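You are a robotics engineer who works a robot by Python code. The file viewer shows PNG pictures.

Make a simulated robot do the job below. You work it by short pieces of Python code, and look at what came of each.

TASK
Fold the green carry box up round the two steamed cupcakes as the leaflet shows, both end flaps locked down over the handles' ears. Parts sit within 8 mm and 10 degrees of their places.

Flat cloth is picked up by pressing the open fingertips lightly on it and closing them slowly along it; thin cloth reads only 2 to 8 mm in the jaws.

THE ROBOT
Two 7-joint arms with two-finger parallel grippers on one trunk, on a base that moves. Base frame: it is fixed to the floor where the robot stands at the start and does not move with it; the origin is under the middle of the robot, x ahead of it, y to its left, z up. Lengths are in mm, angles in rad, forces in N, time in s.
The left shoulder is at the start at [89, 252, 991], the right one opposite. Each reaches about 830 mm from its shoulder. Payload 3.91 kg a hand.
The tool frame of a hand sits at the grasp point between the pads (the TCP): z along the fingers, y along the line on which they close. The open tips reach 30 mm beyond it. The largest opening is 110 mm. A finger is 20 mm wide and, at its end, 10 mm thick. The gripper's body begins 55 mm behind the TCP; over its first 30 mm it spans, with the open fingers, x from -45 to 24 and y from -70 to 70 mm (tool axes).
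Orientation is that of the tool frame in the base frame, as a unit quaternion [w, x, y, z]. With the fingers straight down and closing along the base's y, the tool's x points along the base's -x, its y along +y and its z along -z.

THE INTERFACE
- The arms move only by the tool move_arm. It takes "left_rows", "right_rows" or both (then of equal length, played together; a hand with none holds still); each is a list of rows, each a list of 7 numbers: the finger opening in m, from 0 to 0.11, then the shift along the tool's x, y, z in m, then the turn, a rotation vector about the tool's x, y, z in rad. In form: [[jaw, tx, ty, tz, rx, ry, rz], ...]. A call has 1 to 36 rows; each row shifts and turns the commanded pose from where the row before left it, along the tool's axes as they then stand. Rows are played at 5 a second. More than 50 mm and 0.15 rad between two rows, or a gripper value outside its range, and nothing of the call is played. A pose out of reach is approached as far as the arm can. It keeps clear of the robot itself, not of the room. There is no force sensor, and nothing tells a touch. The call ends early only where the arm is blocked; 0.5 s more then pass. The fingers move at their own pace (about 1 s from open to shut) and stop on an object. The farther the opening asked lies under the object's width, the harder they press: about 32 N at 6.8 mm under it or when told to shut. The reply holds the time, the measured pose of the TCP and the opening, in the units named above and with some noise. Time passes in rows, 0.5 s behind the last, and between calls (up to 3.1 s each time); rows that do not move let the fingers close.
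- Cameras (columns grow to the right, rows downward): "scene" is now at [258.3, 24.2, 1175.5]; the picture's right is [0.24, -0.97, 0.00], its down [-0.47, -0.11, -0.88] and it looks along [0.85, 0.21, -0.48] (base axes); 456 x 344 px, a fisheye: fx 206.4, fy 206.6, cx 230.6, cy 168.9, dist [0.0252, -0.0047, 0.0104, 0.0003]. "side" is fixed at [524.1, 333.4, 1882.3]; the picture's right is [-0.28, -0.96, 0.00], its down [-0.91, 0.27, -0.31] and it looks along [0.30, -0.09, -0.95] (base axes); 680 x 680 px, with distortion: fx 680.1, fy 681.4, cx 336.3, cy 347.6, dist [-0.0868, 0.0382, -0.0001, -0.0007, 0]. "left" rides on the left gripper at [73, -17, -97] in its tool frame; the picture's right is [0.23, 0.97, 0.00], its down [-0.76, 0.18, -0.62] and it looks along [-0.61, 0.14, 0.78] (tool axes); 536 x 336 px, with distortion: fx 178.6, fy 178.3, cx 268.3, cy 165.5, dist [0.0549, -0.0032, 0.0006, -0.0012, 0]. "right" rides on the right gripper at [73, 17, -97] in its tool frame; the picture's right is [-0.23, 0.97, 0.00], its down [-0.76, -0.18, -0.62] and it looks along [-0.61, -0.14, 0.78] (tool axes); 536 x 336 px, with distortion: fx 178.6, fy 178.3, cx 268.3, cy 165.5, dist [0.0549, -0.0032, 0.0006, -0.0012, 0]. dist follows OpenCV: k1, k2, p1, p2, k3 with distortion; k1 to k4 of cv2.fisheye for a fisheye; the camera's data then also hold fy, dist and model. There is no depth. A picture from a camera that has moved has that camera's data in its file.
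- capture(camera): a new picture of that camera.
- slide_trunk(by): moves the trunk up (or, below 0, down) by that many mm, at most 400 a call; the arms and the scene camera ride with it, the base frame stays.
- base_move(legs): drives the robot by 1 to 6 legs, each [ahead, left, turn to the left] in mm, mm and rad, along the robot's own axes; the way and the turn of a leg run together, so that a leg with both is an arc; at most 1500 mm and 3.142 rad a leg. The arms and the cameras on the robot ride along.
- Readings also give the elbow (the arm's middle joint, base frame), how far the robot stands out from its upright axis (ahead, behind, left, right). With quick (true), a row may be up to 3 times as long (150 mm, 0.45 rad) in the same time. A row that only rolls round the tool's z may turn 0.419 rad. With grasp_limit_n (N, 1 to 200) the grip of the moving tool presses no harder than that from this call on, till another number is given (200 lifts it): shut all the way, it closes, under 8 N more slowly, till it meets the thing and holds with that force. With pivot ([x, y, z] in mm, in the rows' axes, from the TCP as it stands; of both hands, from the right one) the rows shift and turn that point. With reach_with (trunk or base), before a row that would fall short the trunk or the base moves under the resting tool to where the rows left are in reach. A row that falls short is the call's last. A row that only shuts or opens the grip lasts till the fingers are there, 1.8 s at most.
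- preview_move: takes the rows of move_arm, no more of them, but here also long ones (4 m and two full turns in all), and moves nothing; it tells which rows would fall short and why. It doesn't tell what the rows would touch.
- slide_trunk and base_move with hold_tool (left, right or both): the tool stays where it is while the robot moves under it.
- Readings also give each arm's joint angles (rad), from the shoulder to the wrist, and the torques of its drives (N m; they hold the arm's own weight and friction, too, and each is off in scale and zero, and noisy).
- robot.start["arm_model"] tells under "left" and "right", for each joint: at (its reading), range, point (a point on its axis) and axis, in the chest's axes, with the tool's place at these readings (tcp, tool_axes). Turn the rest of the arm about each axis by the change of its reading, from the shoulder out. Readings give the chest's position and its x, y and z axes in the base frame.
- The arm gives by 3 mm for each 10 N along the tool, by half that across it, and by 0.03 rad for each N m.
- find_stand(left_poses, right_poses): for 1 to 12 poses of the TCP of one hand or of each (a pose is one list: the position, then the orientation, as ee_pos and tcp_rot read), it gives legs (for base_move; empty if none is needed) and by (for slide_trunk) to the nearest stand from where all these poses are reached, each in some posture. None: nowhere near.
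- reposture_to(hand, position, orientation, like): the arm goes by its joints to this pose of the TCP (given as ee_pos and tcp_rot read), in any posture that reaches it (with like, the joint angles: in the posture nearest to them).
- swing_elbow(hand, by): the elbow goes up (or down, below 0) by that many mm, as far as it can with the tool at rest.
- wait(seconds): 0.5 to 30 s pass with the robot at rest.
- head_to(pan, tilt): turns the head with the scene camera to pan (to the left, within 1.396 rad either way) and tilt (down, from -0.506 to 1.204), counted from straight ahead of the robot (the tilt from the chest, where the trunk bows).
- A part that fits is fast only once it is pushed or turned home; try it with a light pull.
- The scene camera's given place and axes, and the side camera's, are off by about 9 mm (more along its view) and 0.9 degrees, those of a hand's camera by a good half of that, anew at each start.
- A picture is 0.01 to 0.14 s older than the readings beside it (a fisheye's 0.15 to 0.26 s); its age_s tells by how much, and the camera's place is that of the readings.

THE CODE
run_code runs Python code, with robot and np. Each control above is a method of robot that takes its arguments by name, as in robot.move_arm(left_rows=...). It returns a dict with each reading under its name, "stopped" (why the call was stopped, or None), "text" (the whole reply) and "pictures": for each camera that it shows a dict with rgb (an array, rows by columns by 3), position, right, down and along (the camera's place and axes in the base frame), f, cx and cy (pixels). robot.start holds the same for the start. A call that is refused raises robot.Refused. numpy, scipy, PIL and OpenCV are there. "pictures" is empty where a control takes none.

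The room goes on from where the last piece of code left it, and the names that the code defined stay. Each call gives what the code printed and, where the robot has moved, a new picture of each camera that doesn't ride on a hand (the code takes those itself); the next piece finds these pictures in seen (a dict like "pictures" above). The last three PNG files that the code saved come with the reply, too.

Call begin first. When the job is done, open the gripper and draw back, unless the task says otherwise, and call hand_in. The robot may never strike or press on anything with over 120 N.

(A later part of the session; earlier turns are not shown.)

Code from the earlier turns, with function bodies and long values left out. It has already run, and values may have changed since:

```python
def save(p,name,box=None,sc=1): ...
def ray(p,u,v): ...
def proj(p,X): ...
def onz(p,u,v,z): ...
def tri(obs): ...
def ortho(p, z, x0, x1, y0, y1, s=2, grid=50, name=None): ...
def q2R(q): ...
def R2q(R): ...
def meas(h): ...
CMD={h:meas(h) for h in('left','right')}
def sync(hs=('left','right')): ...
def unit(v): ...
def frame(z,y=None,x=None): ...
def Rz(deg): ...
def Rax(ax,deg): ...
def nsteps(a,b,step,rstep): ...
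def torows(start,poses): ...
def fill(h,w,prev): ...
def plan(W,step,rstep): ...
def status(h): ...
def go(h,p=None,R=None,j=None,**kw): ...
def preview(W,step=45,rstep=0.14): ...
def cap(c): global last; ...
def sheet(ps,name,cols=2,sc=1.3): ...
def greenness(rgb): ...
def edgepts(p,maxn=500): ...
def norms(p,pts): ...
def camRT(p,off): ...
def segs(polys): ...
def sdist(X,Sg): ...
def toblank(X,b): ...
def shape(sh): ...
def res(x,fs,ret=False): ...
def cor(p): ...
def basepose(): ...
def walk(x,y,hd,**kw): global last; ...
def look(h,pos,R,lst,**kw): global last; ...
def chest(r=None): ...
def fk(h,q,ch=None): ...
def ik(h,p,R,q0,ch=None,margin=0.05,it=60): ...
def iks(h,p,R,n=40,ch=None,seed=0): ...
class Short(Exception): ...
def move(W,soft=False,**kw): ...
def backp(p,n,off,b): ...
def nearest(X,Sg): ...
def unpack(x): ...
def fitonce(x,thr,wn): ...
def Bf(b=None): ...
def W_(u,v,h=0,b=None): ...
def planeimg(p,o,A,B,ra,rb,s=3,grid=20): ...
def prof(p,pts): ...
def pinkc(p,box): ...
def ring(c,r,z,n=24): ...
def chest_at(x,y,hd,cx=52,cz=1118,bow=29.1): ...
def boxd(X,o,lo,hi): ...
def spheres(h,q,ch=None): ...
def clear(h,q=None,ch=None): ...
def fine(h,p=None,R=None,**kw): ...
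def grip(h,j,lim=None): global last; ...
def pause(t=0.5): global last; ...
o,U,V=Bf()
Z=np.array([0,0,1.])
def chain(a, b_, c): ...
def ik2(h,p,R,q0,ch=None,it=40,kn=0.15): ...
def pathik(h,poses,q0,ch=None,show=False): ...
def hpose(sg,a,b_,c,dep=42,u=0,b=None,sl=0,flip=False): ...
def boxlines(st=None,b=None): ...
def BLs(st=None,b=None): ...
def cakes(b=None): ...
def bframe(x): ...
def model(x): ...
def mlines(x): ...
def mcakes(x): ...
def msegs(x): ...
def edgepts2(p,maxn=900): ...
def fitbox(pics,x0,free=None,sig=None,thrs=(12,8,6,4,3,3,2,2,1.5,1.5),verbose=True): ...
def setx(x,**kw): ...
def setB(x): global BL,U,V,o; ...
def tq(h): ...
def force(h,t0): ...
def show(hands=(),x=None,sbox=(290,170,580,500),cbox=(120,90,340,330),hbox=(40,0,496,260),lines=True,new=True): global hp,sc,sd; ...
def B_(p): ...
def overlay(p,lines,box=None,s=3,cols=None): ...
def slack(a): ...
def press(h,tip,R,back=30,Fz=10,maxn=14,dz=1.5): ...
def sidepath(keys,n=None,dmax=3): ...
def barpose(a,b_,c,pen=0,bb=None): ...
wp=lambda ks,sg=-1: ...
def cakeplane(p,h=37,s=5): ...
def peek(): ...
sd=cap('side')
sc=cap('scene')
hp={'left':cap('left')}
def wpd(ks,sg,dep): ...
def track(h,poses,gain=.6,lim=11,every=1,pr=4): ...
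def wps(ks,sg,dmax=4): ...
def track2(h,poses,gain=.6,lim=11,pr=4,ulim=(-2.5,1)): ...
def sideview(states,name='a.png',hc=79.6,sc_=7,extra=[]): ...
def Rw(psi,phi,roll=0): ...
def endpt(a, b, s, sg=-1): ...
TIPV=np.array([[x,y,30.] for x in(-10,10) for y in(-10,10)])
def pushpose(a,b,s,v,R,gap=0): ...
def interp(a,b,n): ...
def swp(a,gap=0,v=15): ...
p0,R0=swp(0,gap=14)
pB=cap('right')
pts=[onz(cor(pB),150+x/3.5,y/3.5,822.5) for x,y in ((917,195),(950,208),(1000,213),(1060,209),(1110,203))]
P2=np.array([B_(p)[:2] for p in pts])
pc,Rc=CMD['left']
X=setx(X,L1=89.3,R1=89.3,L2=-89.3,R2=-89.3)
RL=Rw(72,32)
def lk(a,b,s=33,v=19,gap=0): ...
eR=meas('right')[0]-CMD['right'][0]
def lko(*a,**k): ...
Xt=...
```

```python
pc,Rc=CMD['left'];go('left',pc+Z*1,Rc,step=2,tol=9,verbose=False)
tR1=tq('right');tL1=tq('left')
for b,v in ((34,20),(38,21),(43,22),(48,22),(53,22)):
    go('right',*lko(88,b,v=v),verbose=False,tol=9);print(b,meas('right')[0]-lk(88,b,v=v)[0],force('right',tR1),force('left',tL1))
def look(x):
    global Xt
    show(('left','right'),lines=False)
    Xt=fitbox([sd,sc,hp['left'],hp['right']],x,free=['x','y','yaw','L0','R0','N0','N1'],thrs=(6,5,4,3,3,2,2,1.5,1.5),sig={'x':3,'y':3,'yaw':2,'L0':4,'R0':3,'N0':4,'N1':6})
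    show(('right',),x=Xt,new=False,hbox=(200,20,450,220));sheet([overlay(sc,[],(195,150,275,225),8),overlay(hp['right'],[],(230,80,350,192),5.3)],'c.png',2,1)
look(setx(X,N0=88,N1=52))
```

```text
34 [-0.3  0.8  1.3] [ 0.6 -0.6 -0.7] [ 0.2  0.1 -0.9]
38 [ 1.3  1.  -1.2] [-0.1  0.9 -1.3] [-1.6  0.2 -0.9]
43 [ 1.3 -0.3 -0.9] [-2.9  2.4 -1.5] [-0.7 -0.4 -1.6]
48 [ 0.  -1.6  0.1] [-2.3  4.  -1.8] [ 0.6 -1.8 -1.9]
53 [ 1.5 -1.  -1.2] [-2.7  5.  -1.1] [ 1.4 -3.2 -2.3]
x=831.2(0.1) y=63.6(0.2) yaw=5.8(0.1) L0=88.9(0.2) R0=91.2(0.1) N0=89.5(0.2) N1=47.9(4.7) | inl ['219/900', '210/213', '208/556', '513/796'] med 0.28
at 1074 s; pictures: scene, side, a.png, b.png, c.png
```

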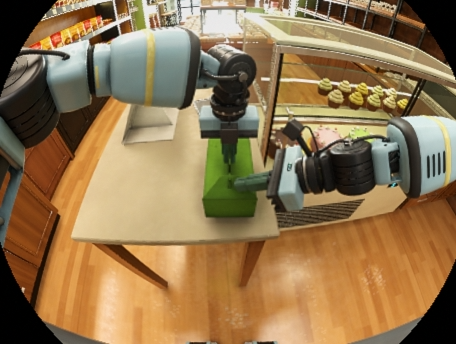

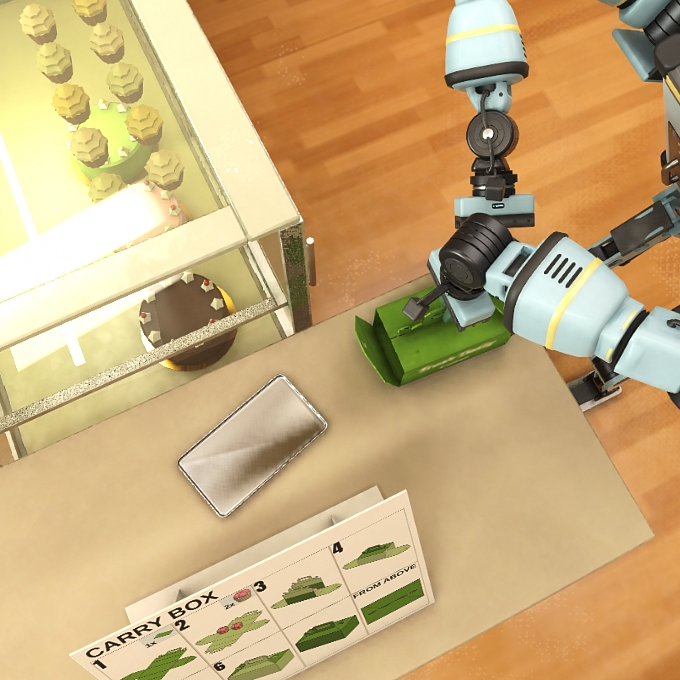

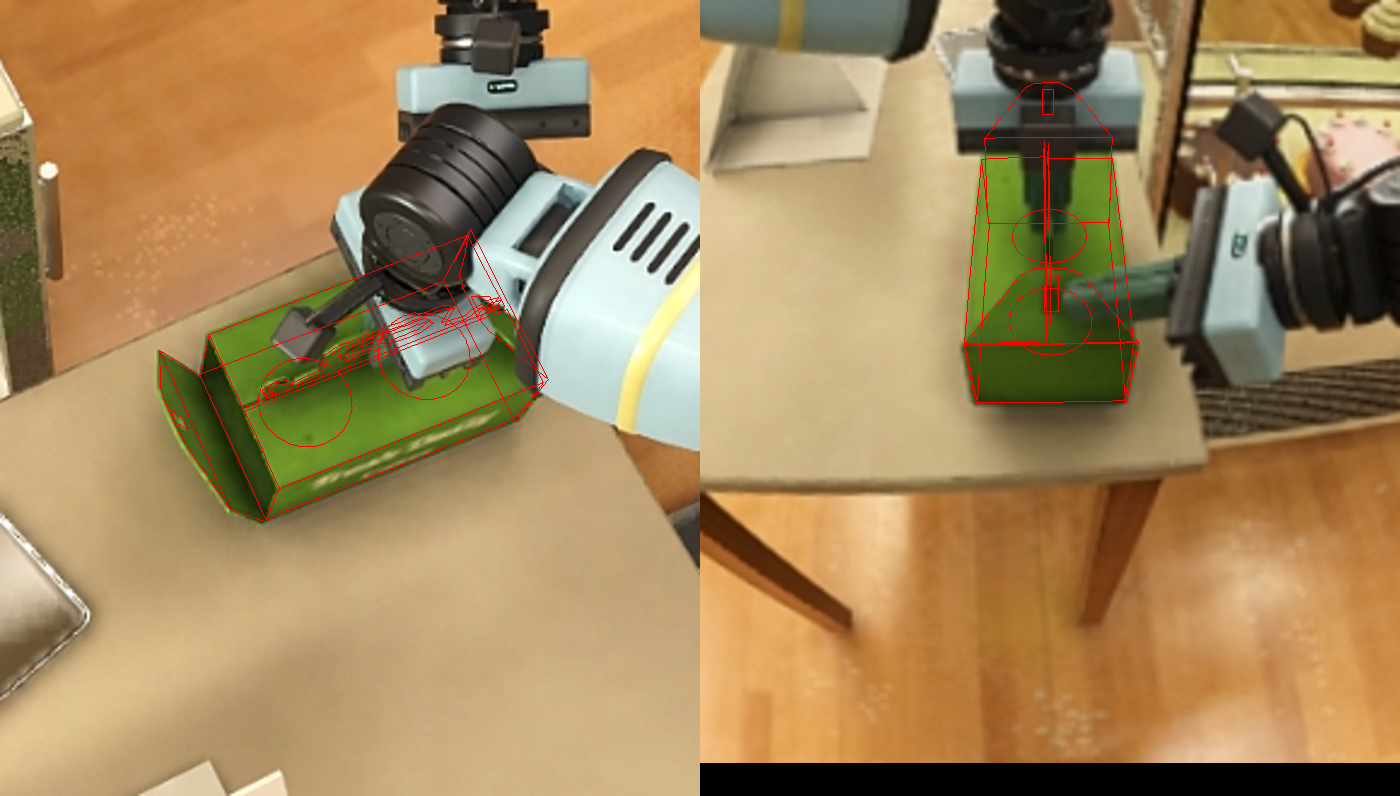

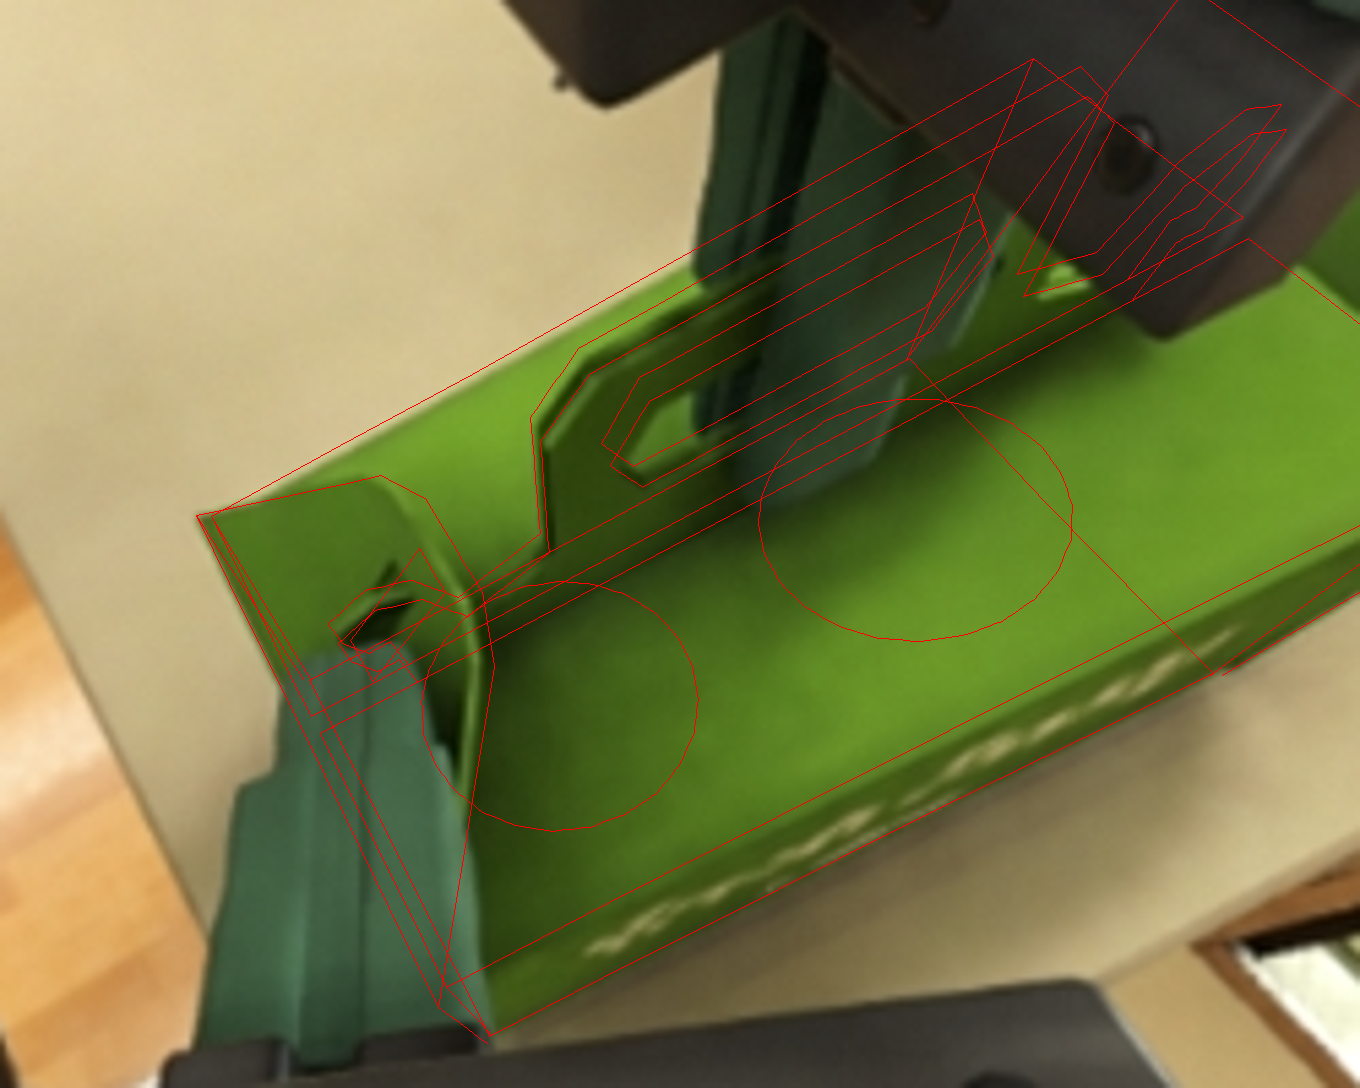

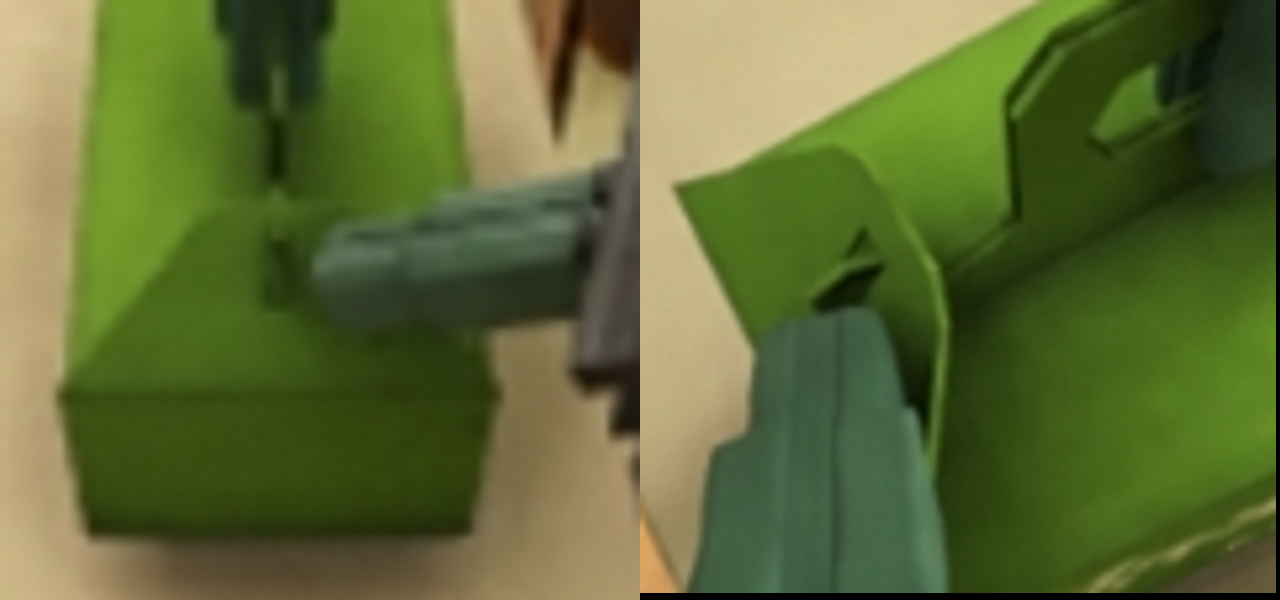

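```python
for a,b,v in ((87.5,58,21),(87,63,21),(87,68,21),(87,73,21),(87,78,21)):
    go('right',*lko(a,b,v=v),verbose=False,tol=9);print(b,meas('right')[0]-lk(a,b,v=v)[0],force('right',tR1),force('left',tL1))
look(setx(X,N0=88,N1=67))
```

```text
58 [ 1.3 -1.3 -1.2] [-6.4  6.  -2.1] [ 1.9 -4.3 -2.6]
63 [ 0.6 -1.7  0.6] [-5.3  5.9 -0.7] [ 1.7 -3.9 -3.5]
68 [ 1.  -1.3 -0.5] [-3.9  5.3 -1.3] [ 1.4 -3.4 -2.6]
73 [ 1.5 -0.3 -1.8] [-0.3  3.2 -0.9] [ 0.9 -3.3 -2.1]
78 [ 0.9 -1.7 -0.7] [-1.9  5.1 -1.4] [ 1.2 -3.8 -2. ]
x=830.1(0.1) y=63.1(0.2) yaw=5.6(0.1) L0=90.0(0.2) R0=89.7(0.1) N0=88.7(0.2) N1=67.9(4.5) | inl ['219/900', '210/210', '211/556', '525/817'] med 0.22
at 1077 s; pictures: scene, side, a.png, b.png, c.png
```

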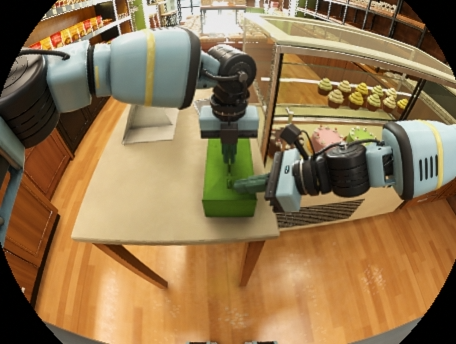

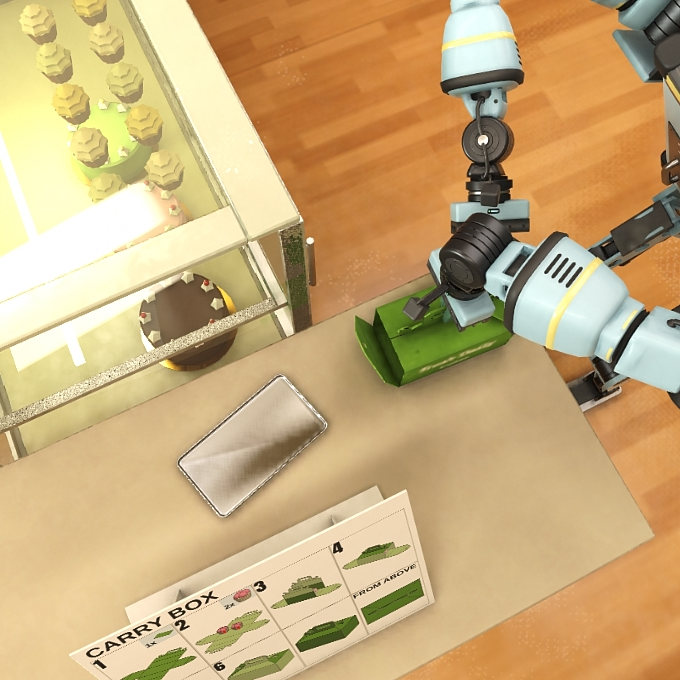

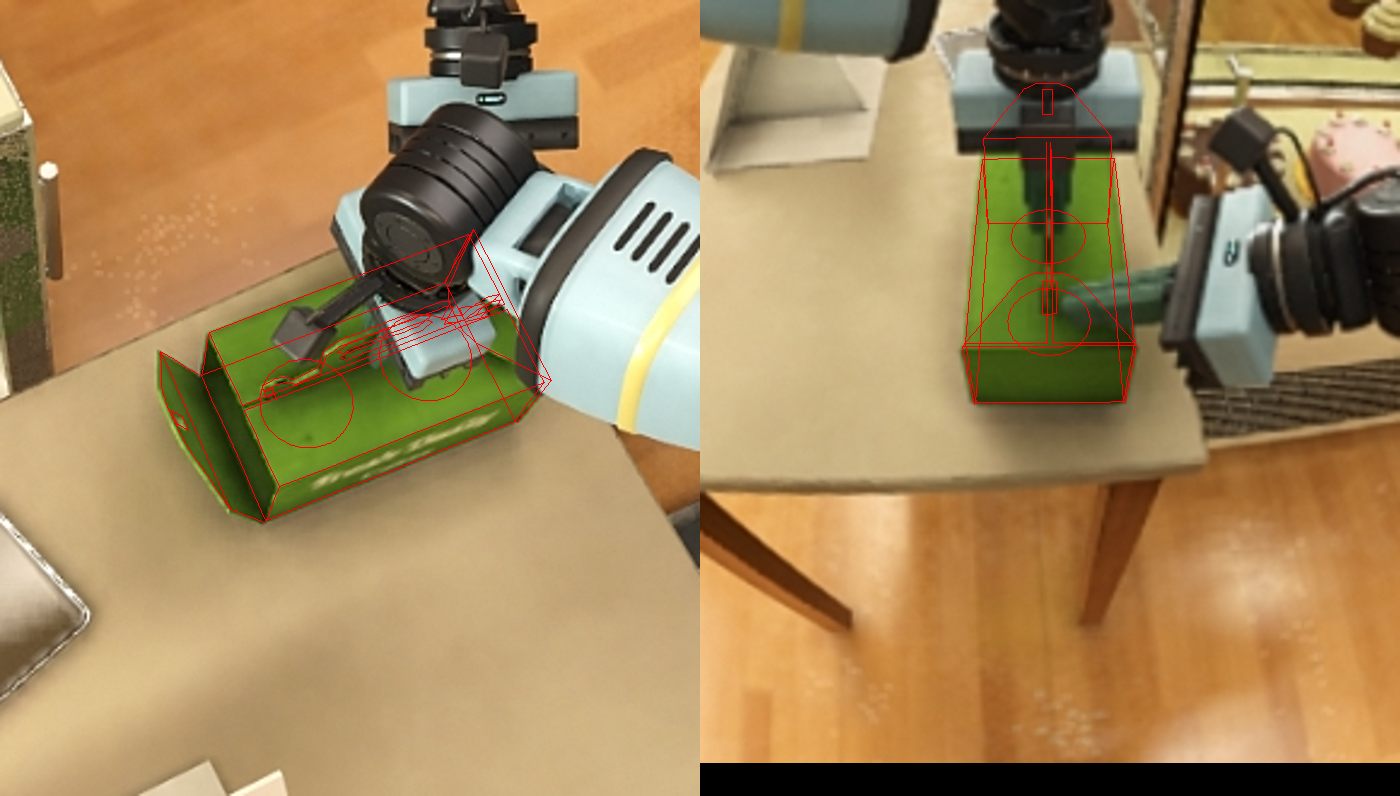

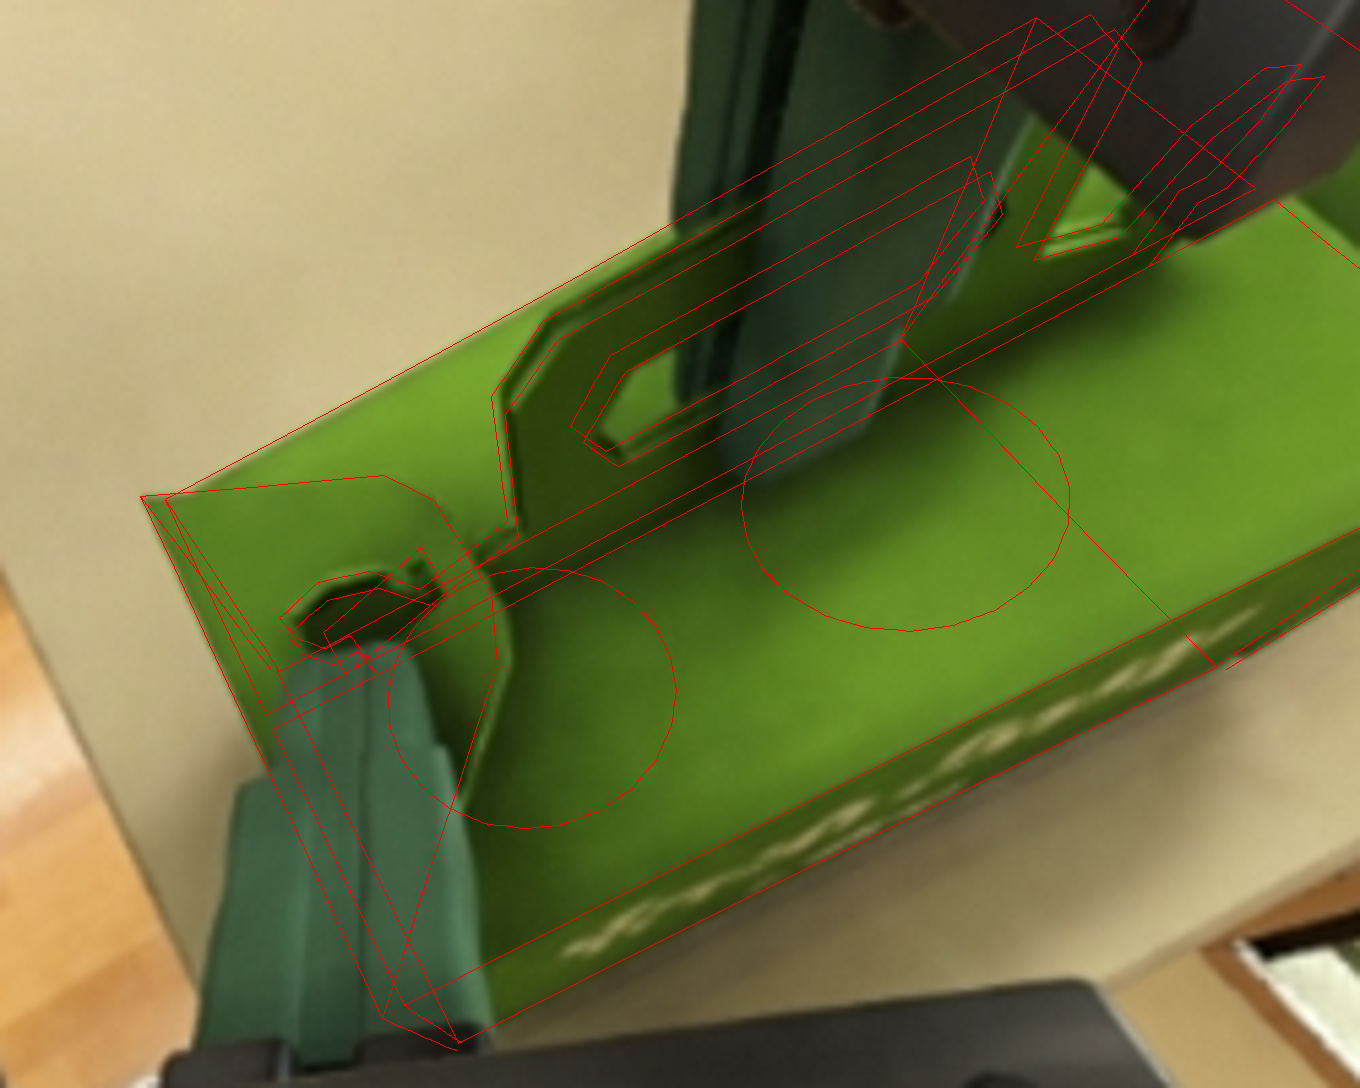

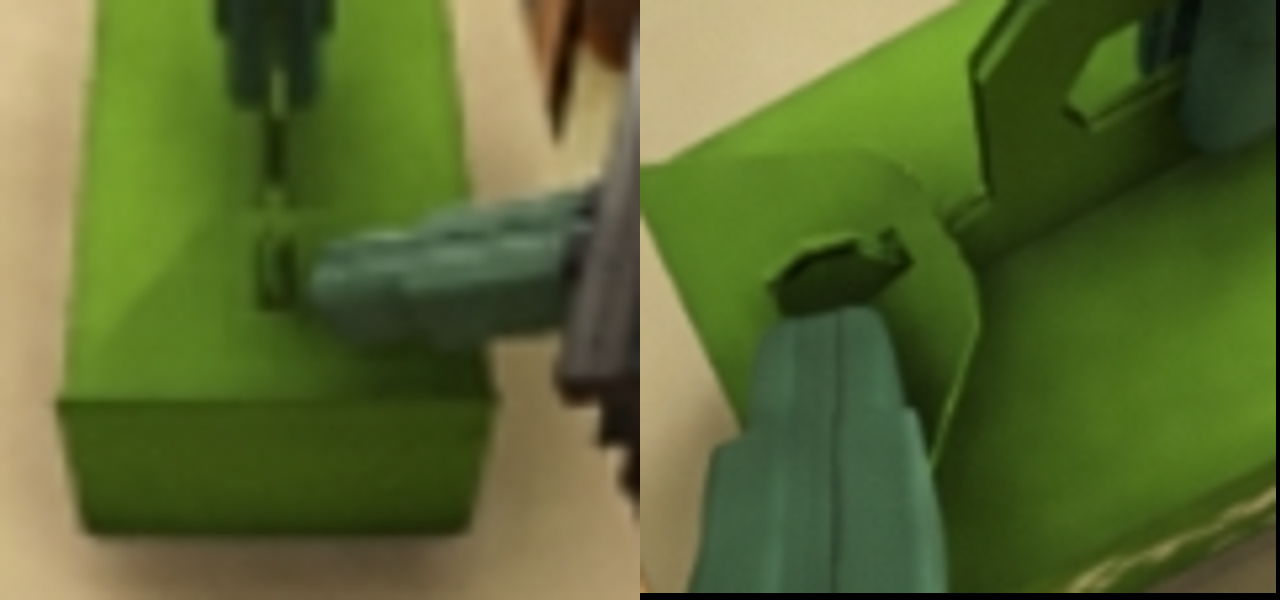

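```python
for a,b,v in ((87.5,81,21),(88,83,21),(89,83,21),(90,82,21)):
    go('right',*lko(a,b,v=v),verbose=False,tol=9);print(a,b,meas('right')[0]-lk(a,b,v=v)[0],force('right',tR1),force('left',tL1))
look(setx(X,N0=90,N1=70))
```

```text
87.5 81 [ 2.1 -1.9  2.1] [-2.3  6.3 -4.8] [ 1.6 -4.4 -1.2]
88 83 [ 2.2 -2.8  3.2] [-4.6  8.2 -6.5] [ 1.6 -5.9 -0.6]
89 83 [ 1.6 -4.1  2.5] [-4.5 10.1 -6.6] [ 2.  -6.2 -0.6]
90 82 [ 1.5 -4.8  2.6] [-5.2 11.9 -9. ] [ 2.4 -7.8 -0.1]
x=829.5(0.1) y=64.1(0.2) yaw=5.8(0.1) L0=89.2(0.1) R0=90.1(0.1) N0=87.4(0.2) N1=70.0(3.6) | inl ['220/900', '211/211', '212/560', '464/801'] med 0.20
at 1079 s; pictures: scene, side, a.png, b.png, c.png
```

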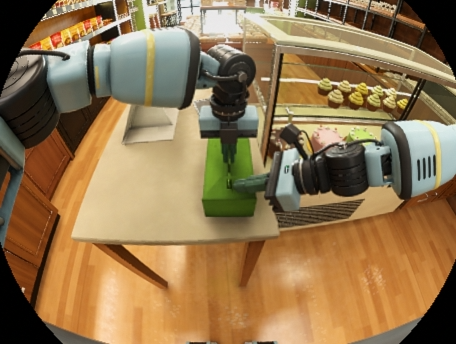

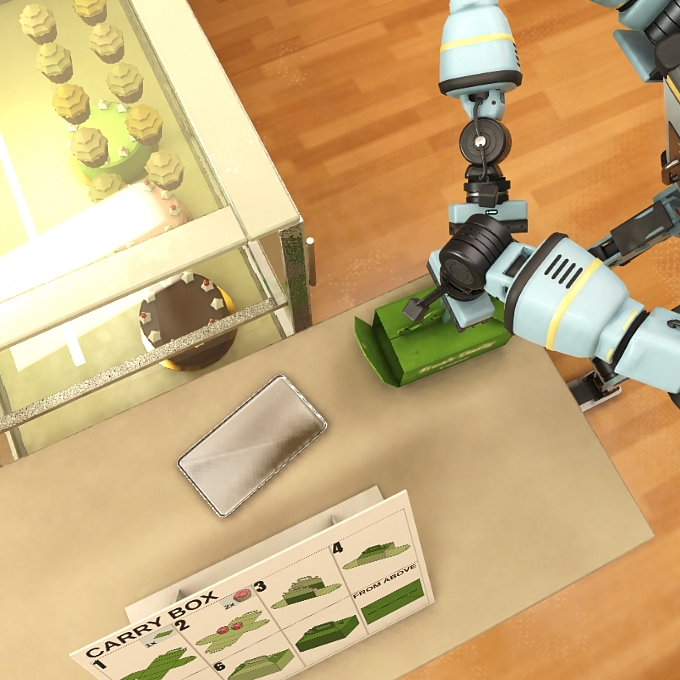

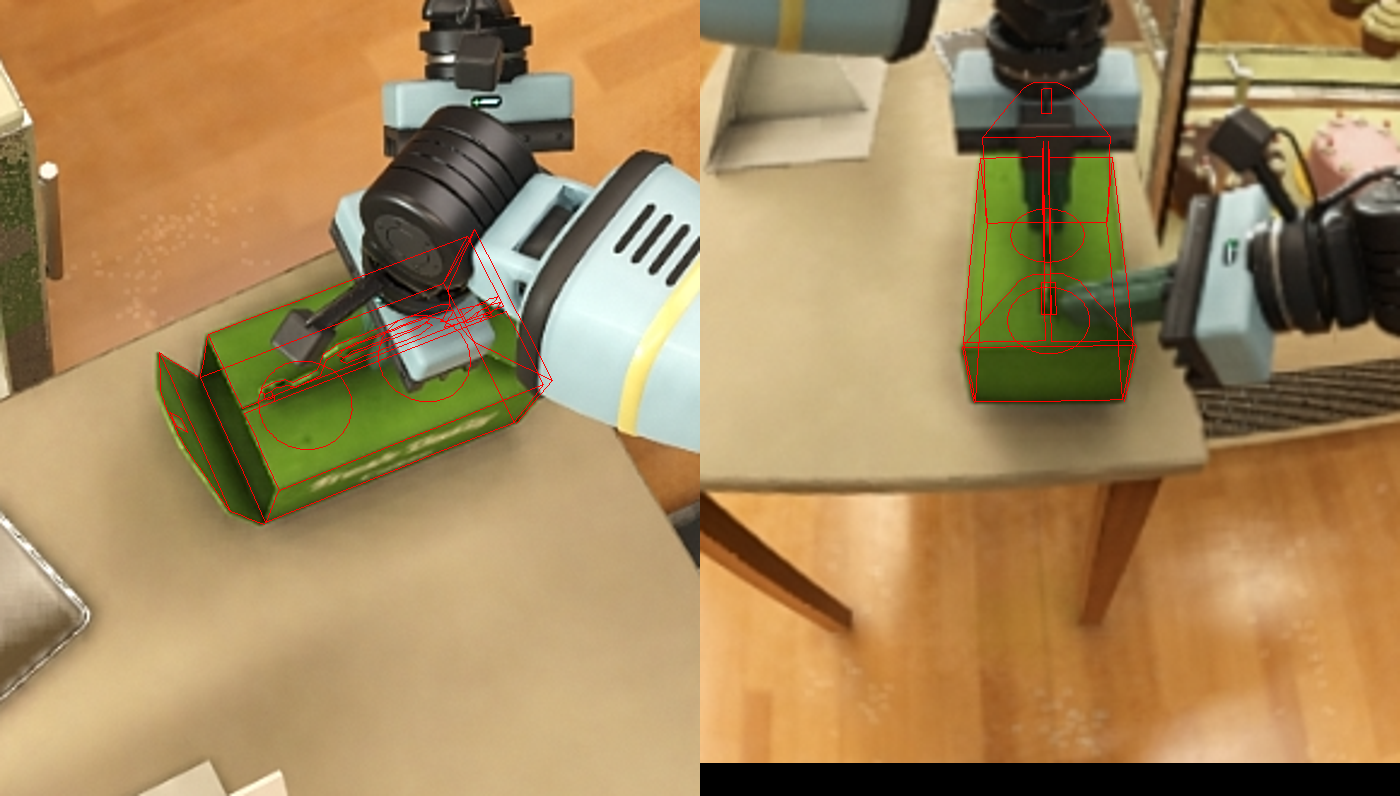

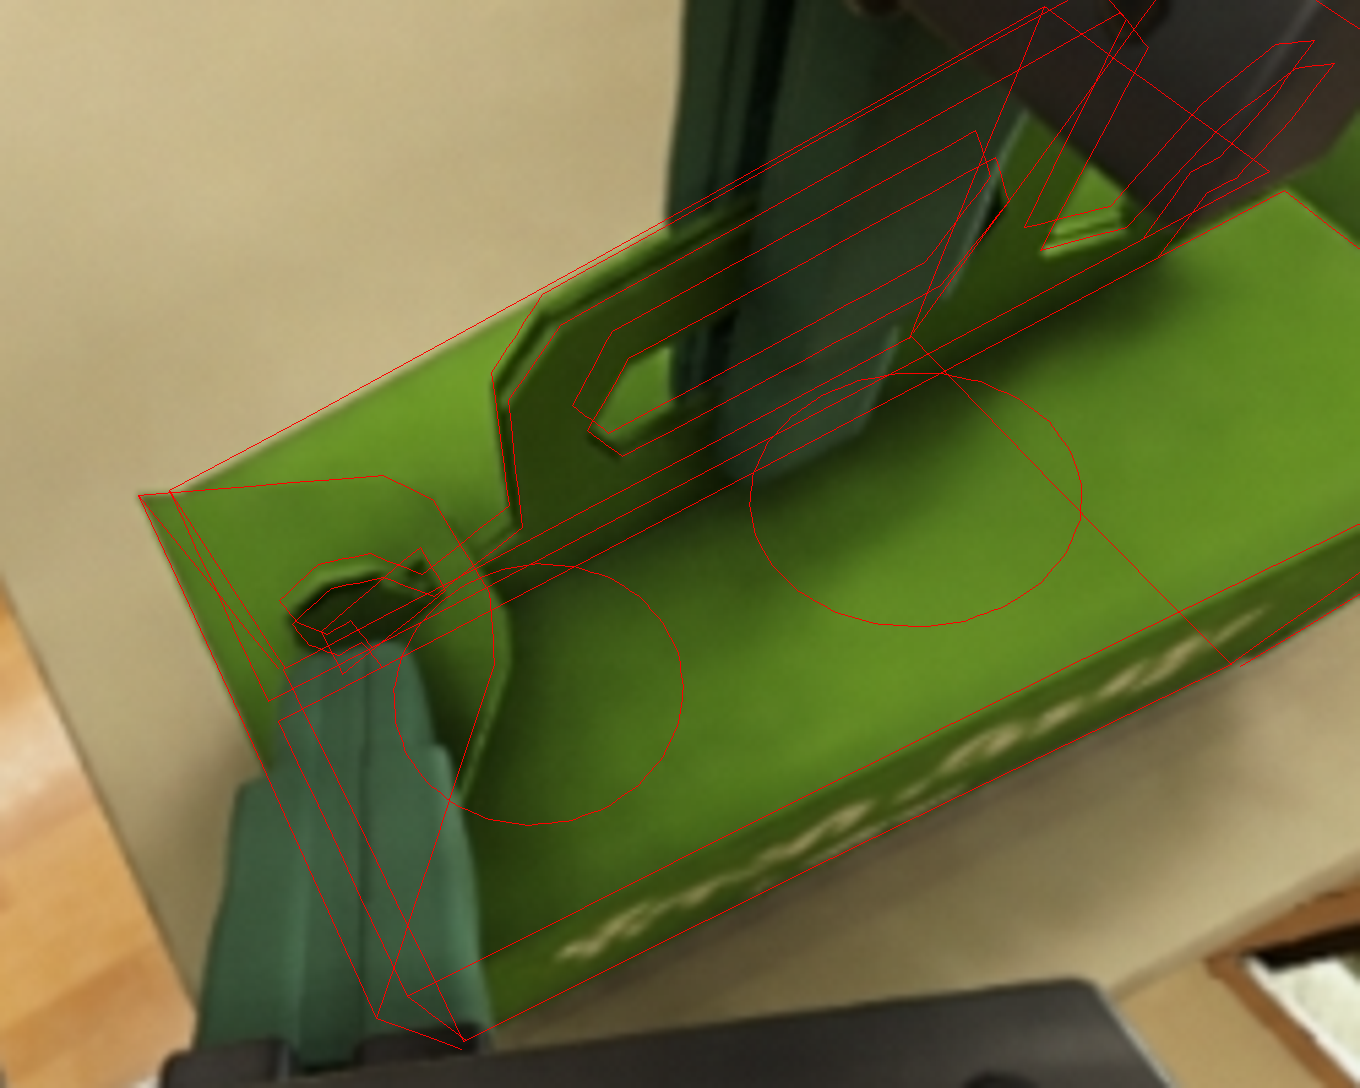

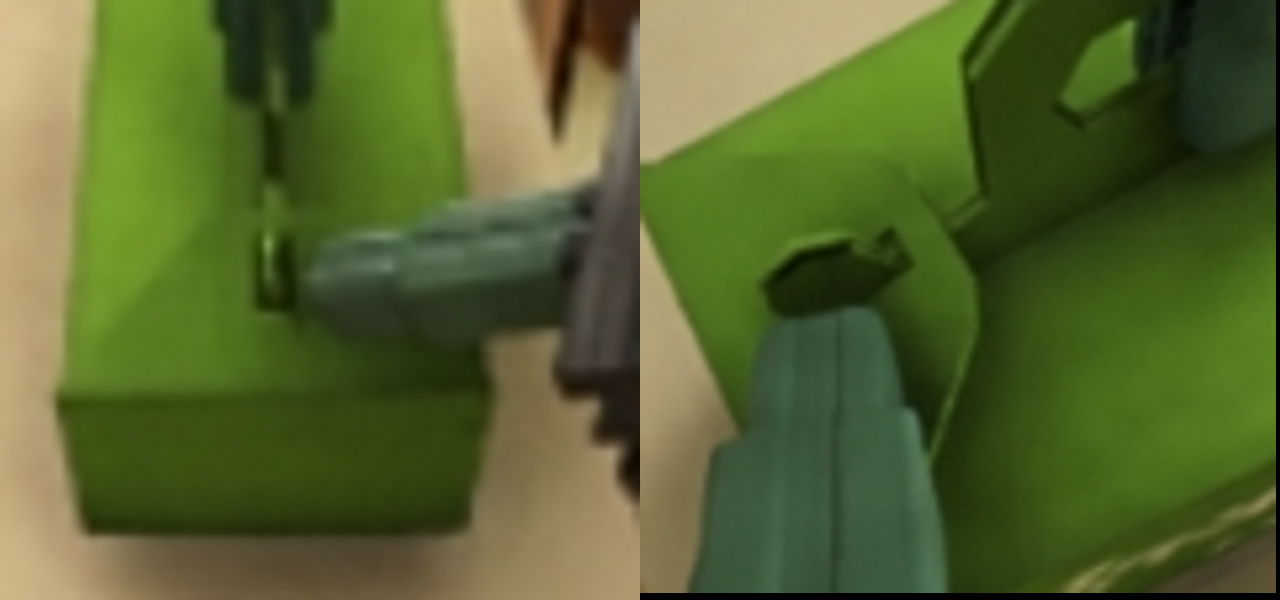

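```python
pl,Rl=CMD['left'];pr,Rr=CMD['right']
for i in (1,2,3,4):
    move({'left':[(pl+Z*i,Rl,0)],'right':[(pr+Z*i*.8-U*.3*i,Rr,0)]},verbose=False,tol=10)
    print(i,B_(meas('left')[0]),B_(meas('right')[0]),force('right',tR1),force('left',tL1))
X=setx(X,L1=86.5,R1=86.5,L2=-86.5,R2=-86.5)
look(setx(X,N0=90,N1=66))
```

```text
1 [  2.3  -2.  126.3] [-83.9  38.2 115.6] [-4.1 11.  -7.2] [ 2.1 -8.4  1.6]
2 [  2.2  -2.1 126.6] [-83.4  38.8 113.9] [-3.1  8.9 -4.5] [ 1.4 -8.4  2.2]
3 [  2.6  -1.8 127.8] [-83.3  37.4 117.1] [-3.3  7.9 -3.4] [ 2.2 -8.6  2.3]
4 [  0.4  -1.8 129.6] [-81.3  38.3 116.2] [-3.3  7.4 -2.7] [ 1.4 -8.7  2.9]
x=827.6(0.1) y=65.8(0.2) yaw=5.7(0.1) L0=89.3(0.1) R0=88.3(0.1) N0=87.8(0.2) N1=64.4(2.4) | inl ['284/900', '203/203', '194/557', '445/704'] med 0.28
at 1081 s; pictures: scene, side, a.png, b.png, c.png
```

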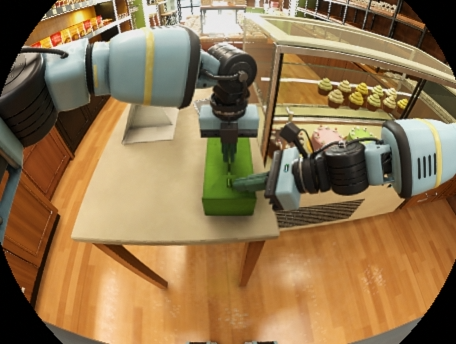

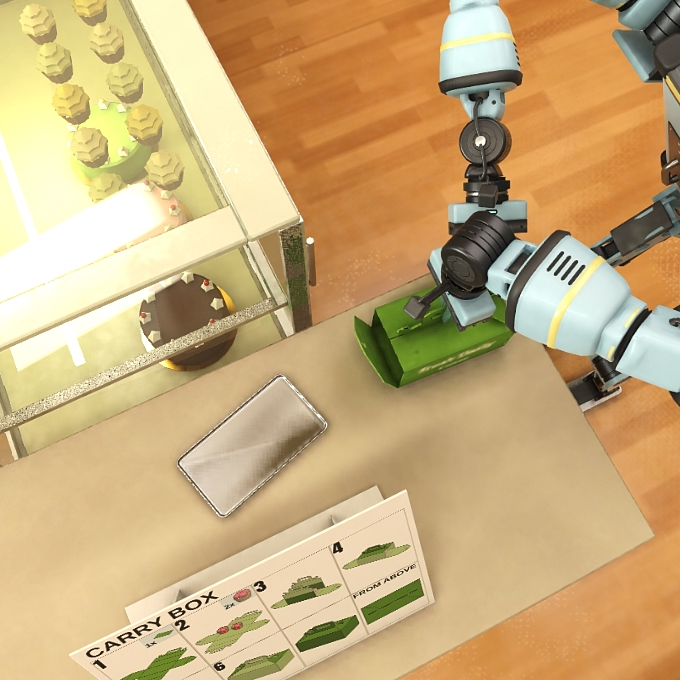

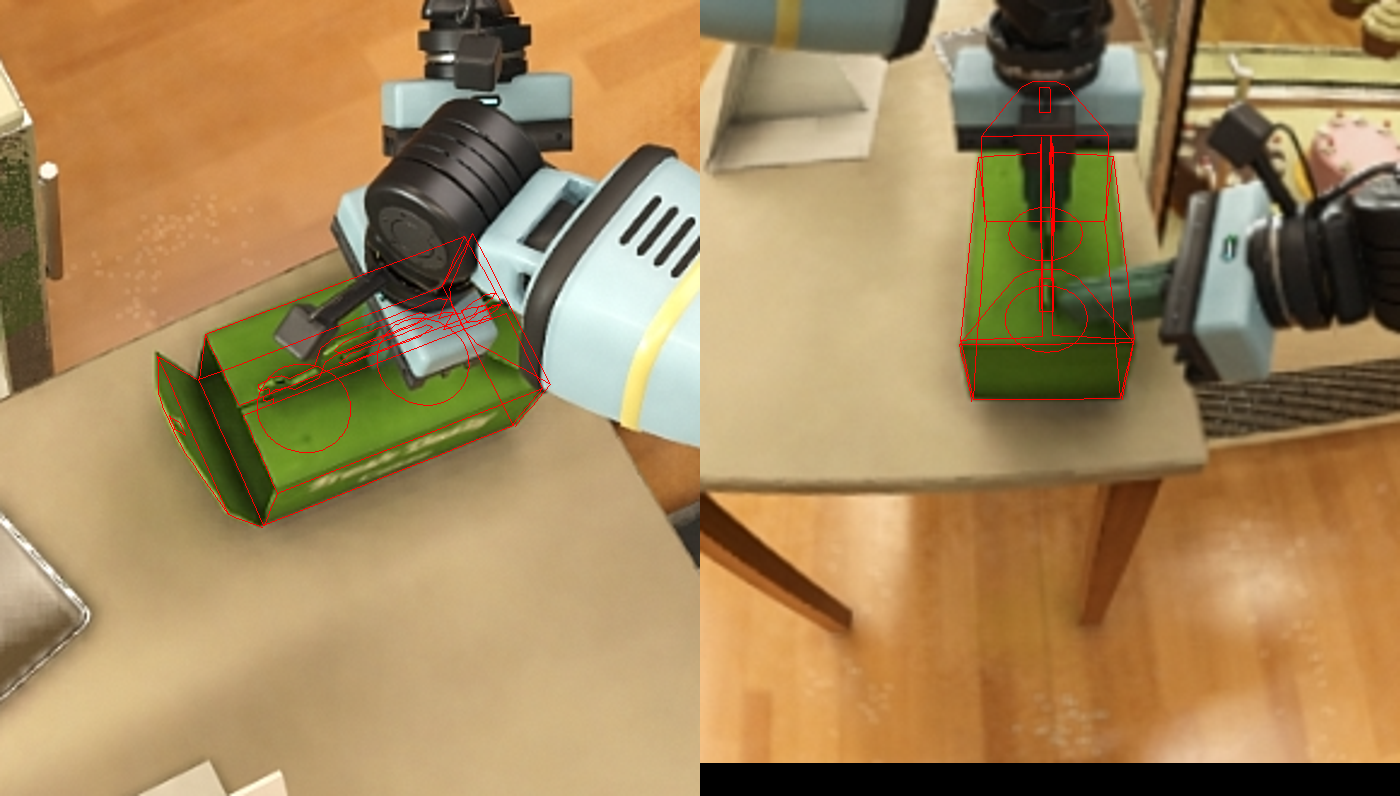

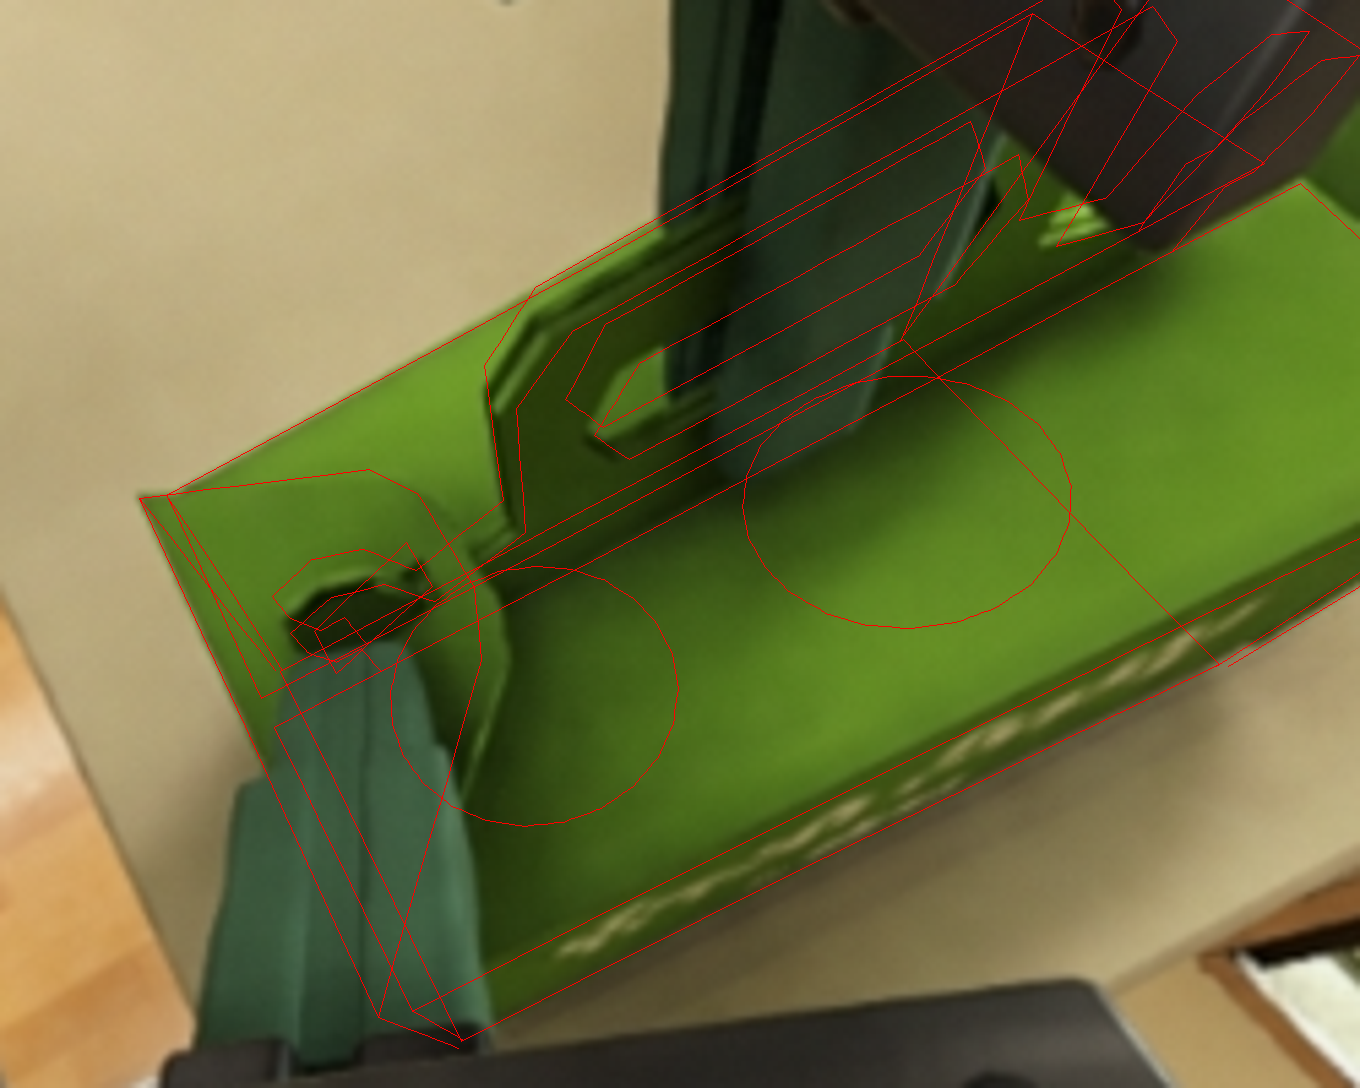

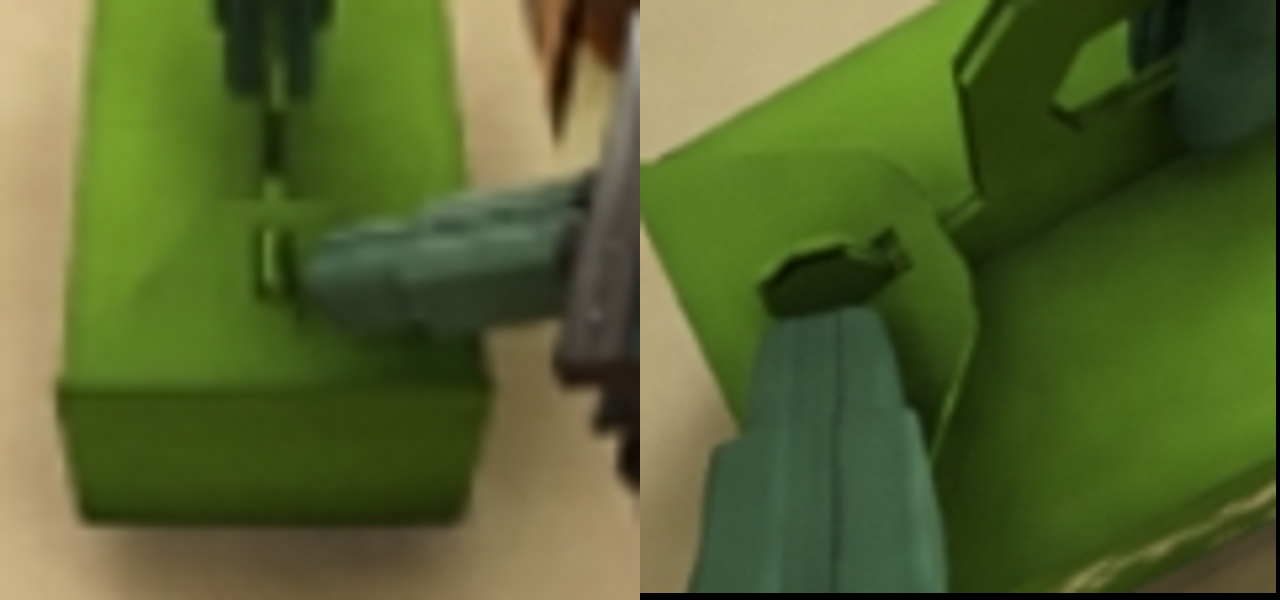

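```python
pr2=CMD['right'][0]
move({'left':[(pl+Z*2,Rl,0),(pl,Rl,0)],'right':[(pr2-U*3-Z*1,Rr,0),(pr2-U*6-Z*1,Rr,0)]},verbose=False,tol=10,step=2)
print(force('right',tR1),force('left',tL1))
move({'right':[(pr2-U*9+Z*4,Rr,0),(pr2-U*14+Z*14,Rr,0),(pr2-U*14+Z*20+V*50,Rr,0)]},tol=10,step=4)
X=setx(X,L1=89,R1=89,L2=-89,R2=-89)
look(setx(X,N0=90,N1=68))
sheet([overlay(sc,[],(195,150,275,225),8),overlay(hp['right'],[],(230,30,350,142),5.3)],'c.png',2,1)
```

```text
[-0.3 -0.  -3.2] [ 1.8 -1.8 -0.5]
right: pos [926.2 -22.9 956.8] err [-0.5 -0.5 -1.8] roterr [0.2 0.  0.1] jaw 0.1 q [2.64, 0.77, -2.41, 2.19, 0.49, 0.02, -1.97] elbow [1328.8, -151.9, 1221.2]
x=831.0(0.1) y=63.3(0.2) yaw=5.2(0.1) L0=89.6(0.1) R0=89.7(0.2) N0=86.6(0.2) N1=67.7(5.6) | inl ['264/900', '229/232', '173/558', '570/876'] med 0.26
at 1086 s; pictures: scene, side, a.png, b.png, c.png
```

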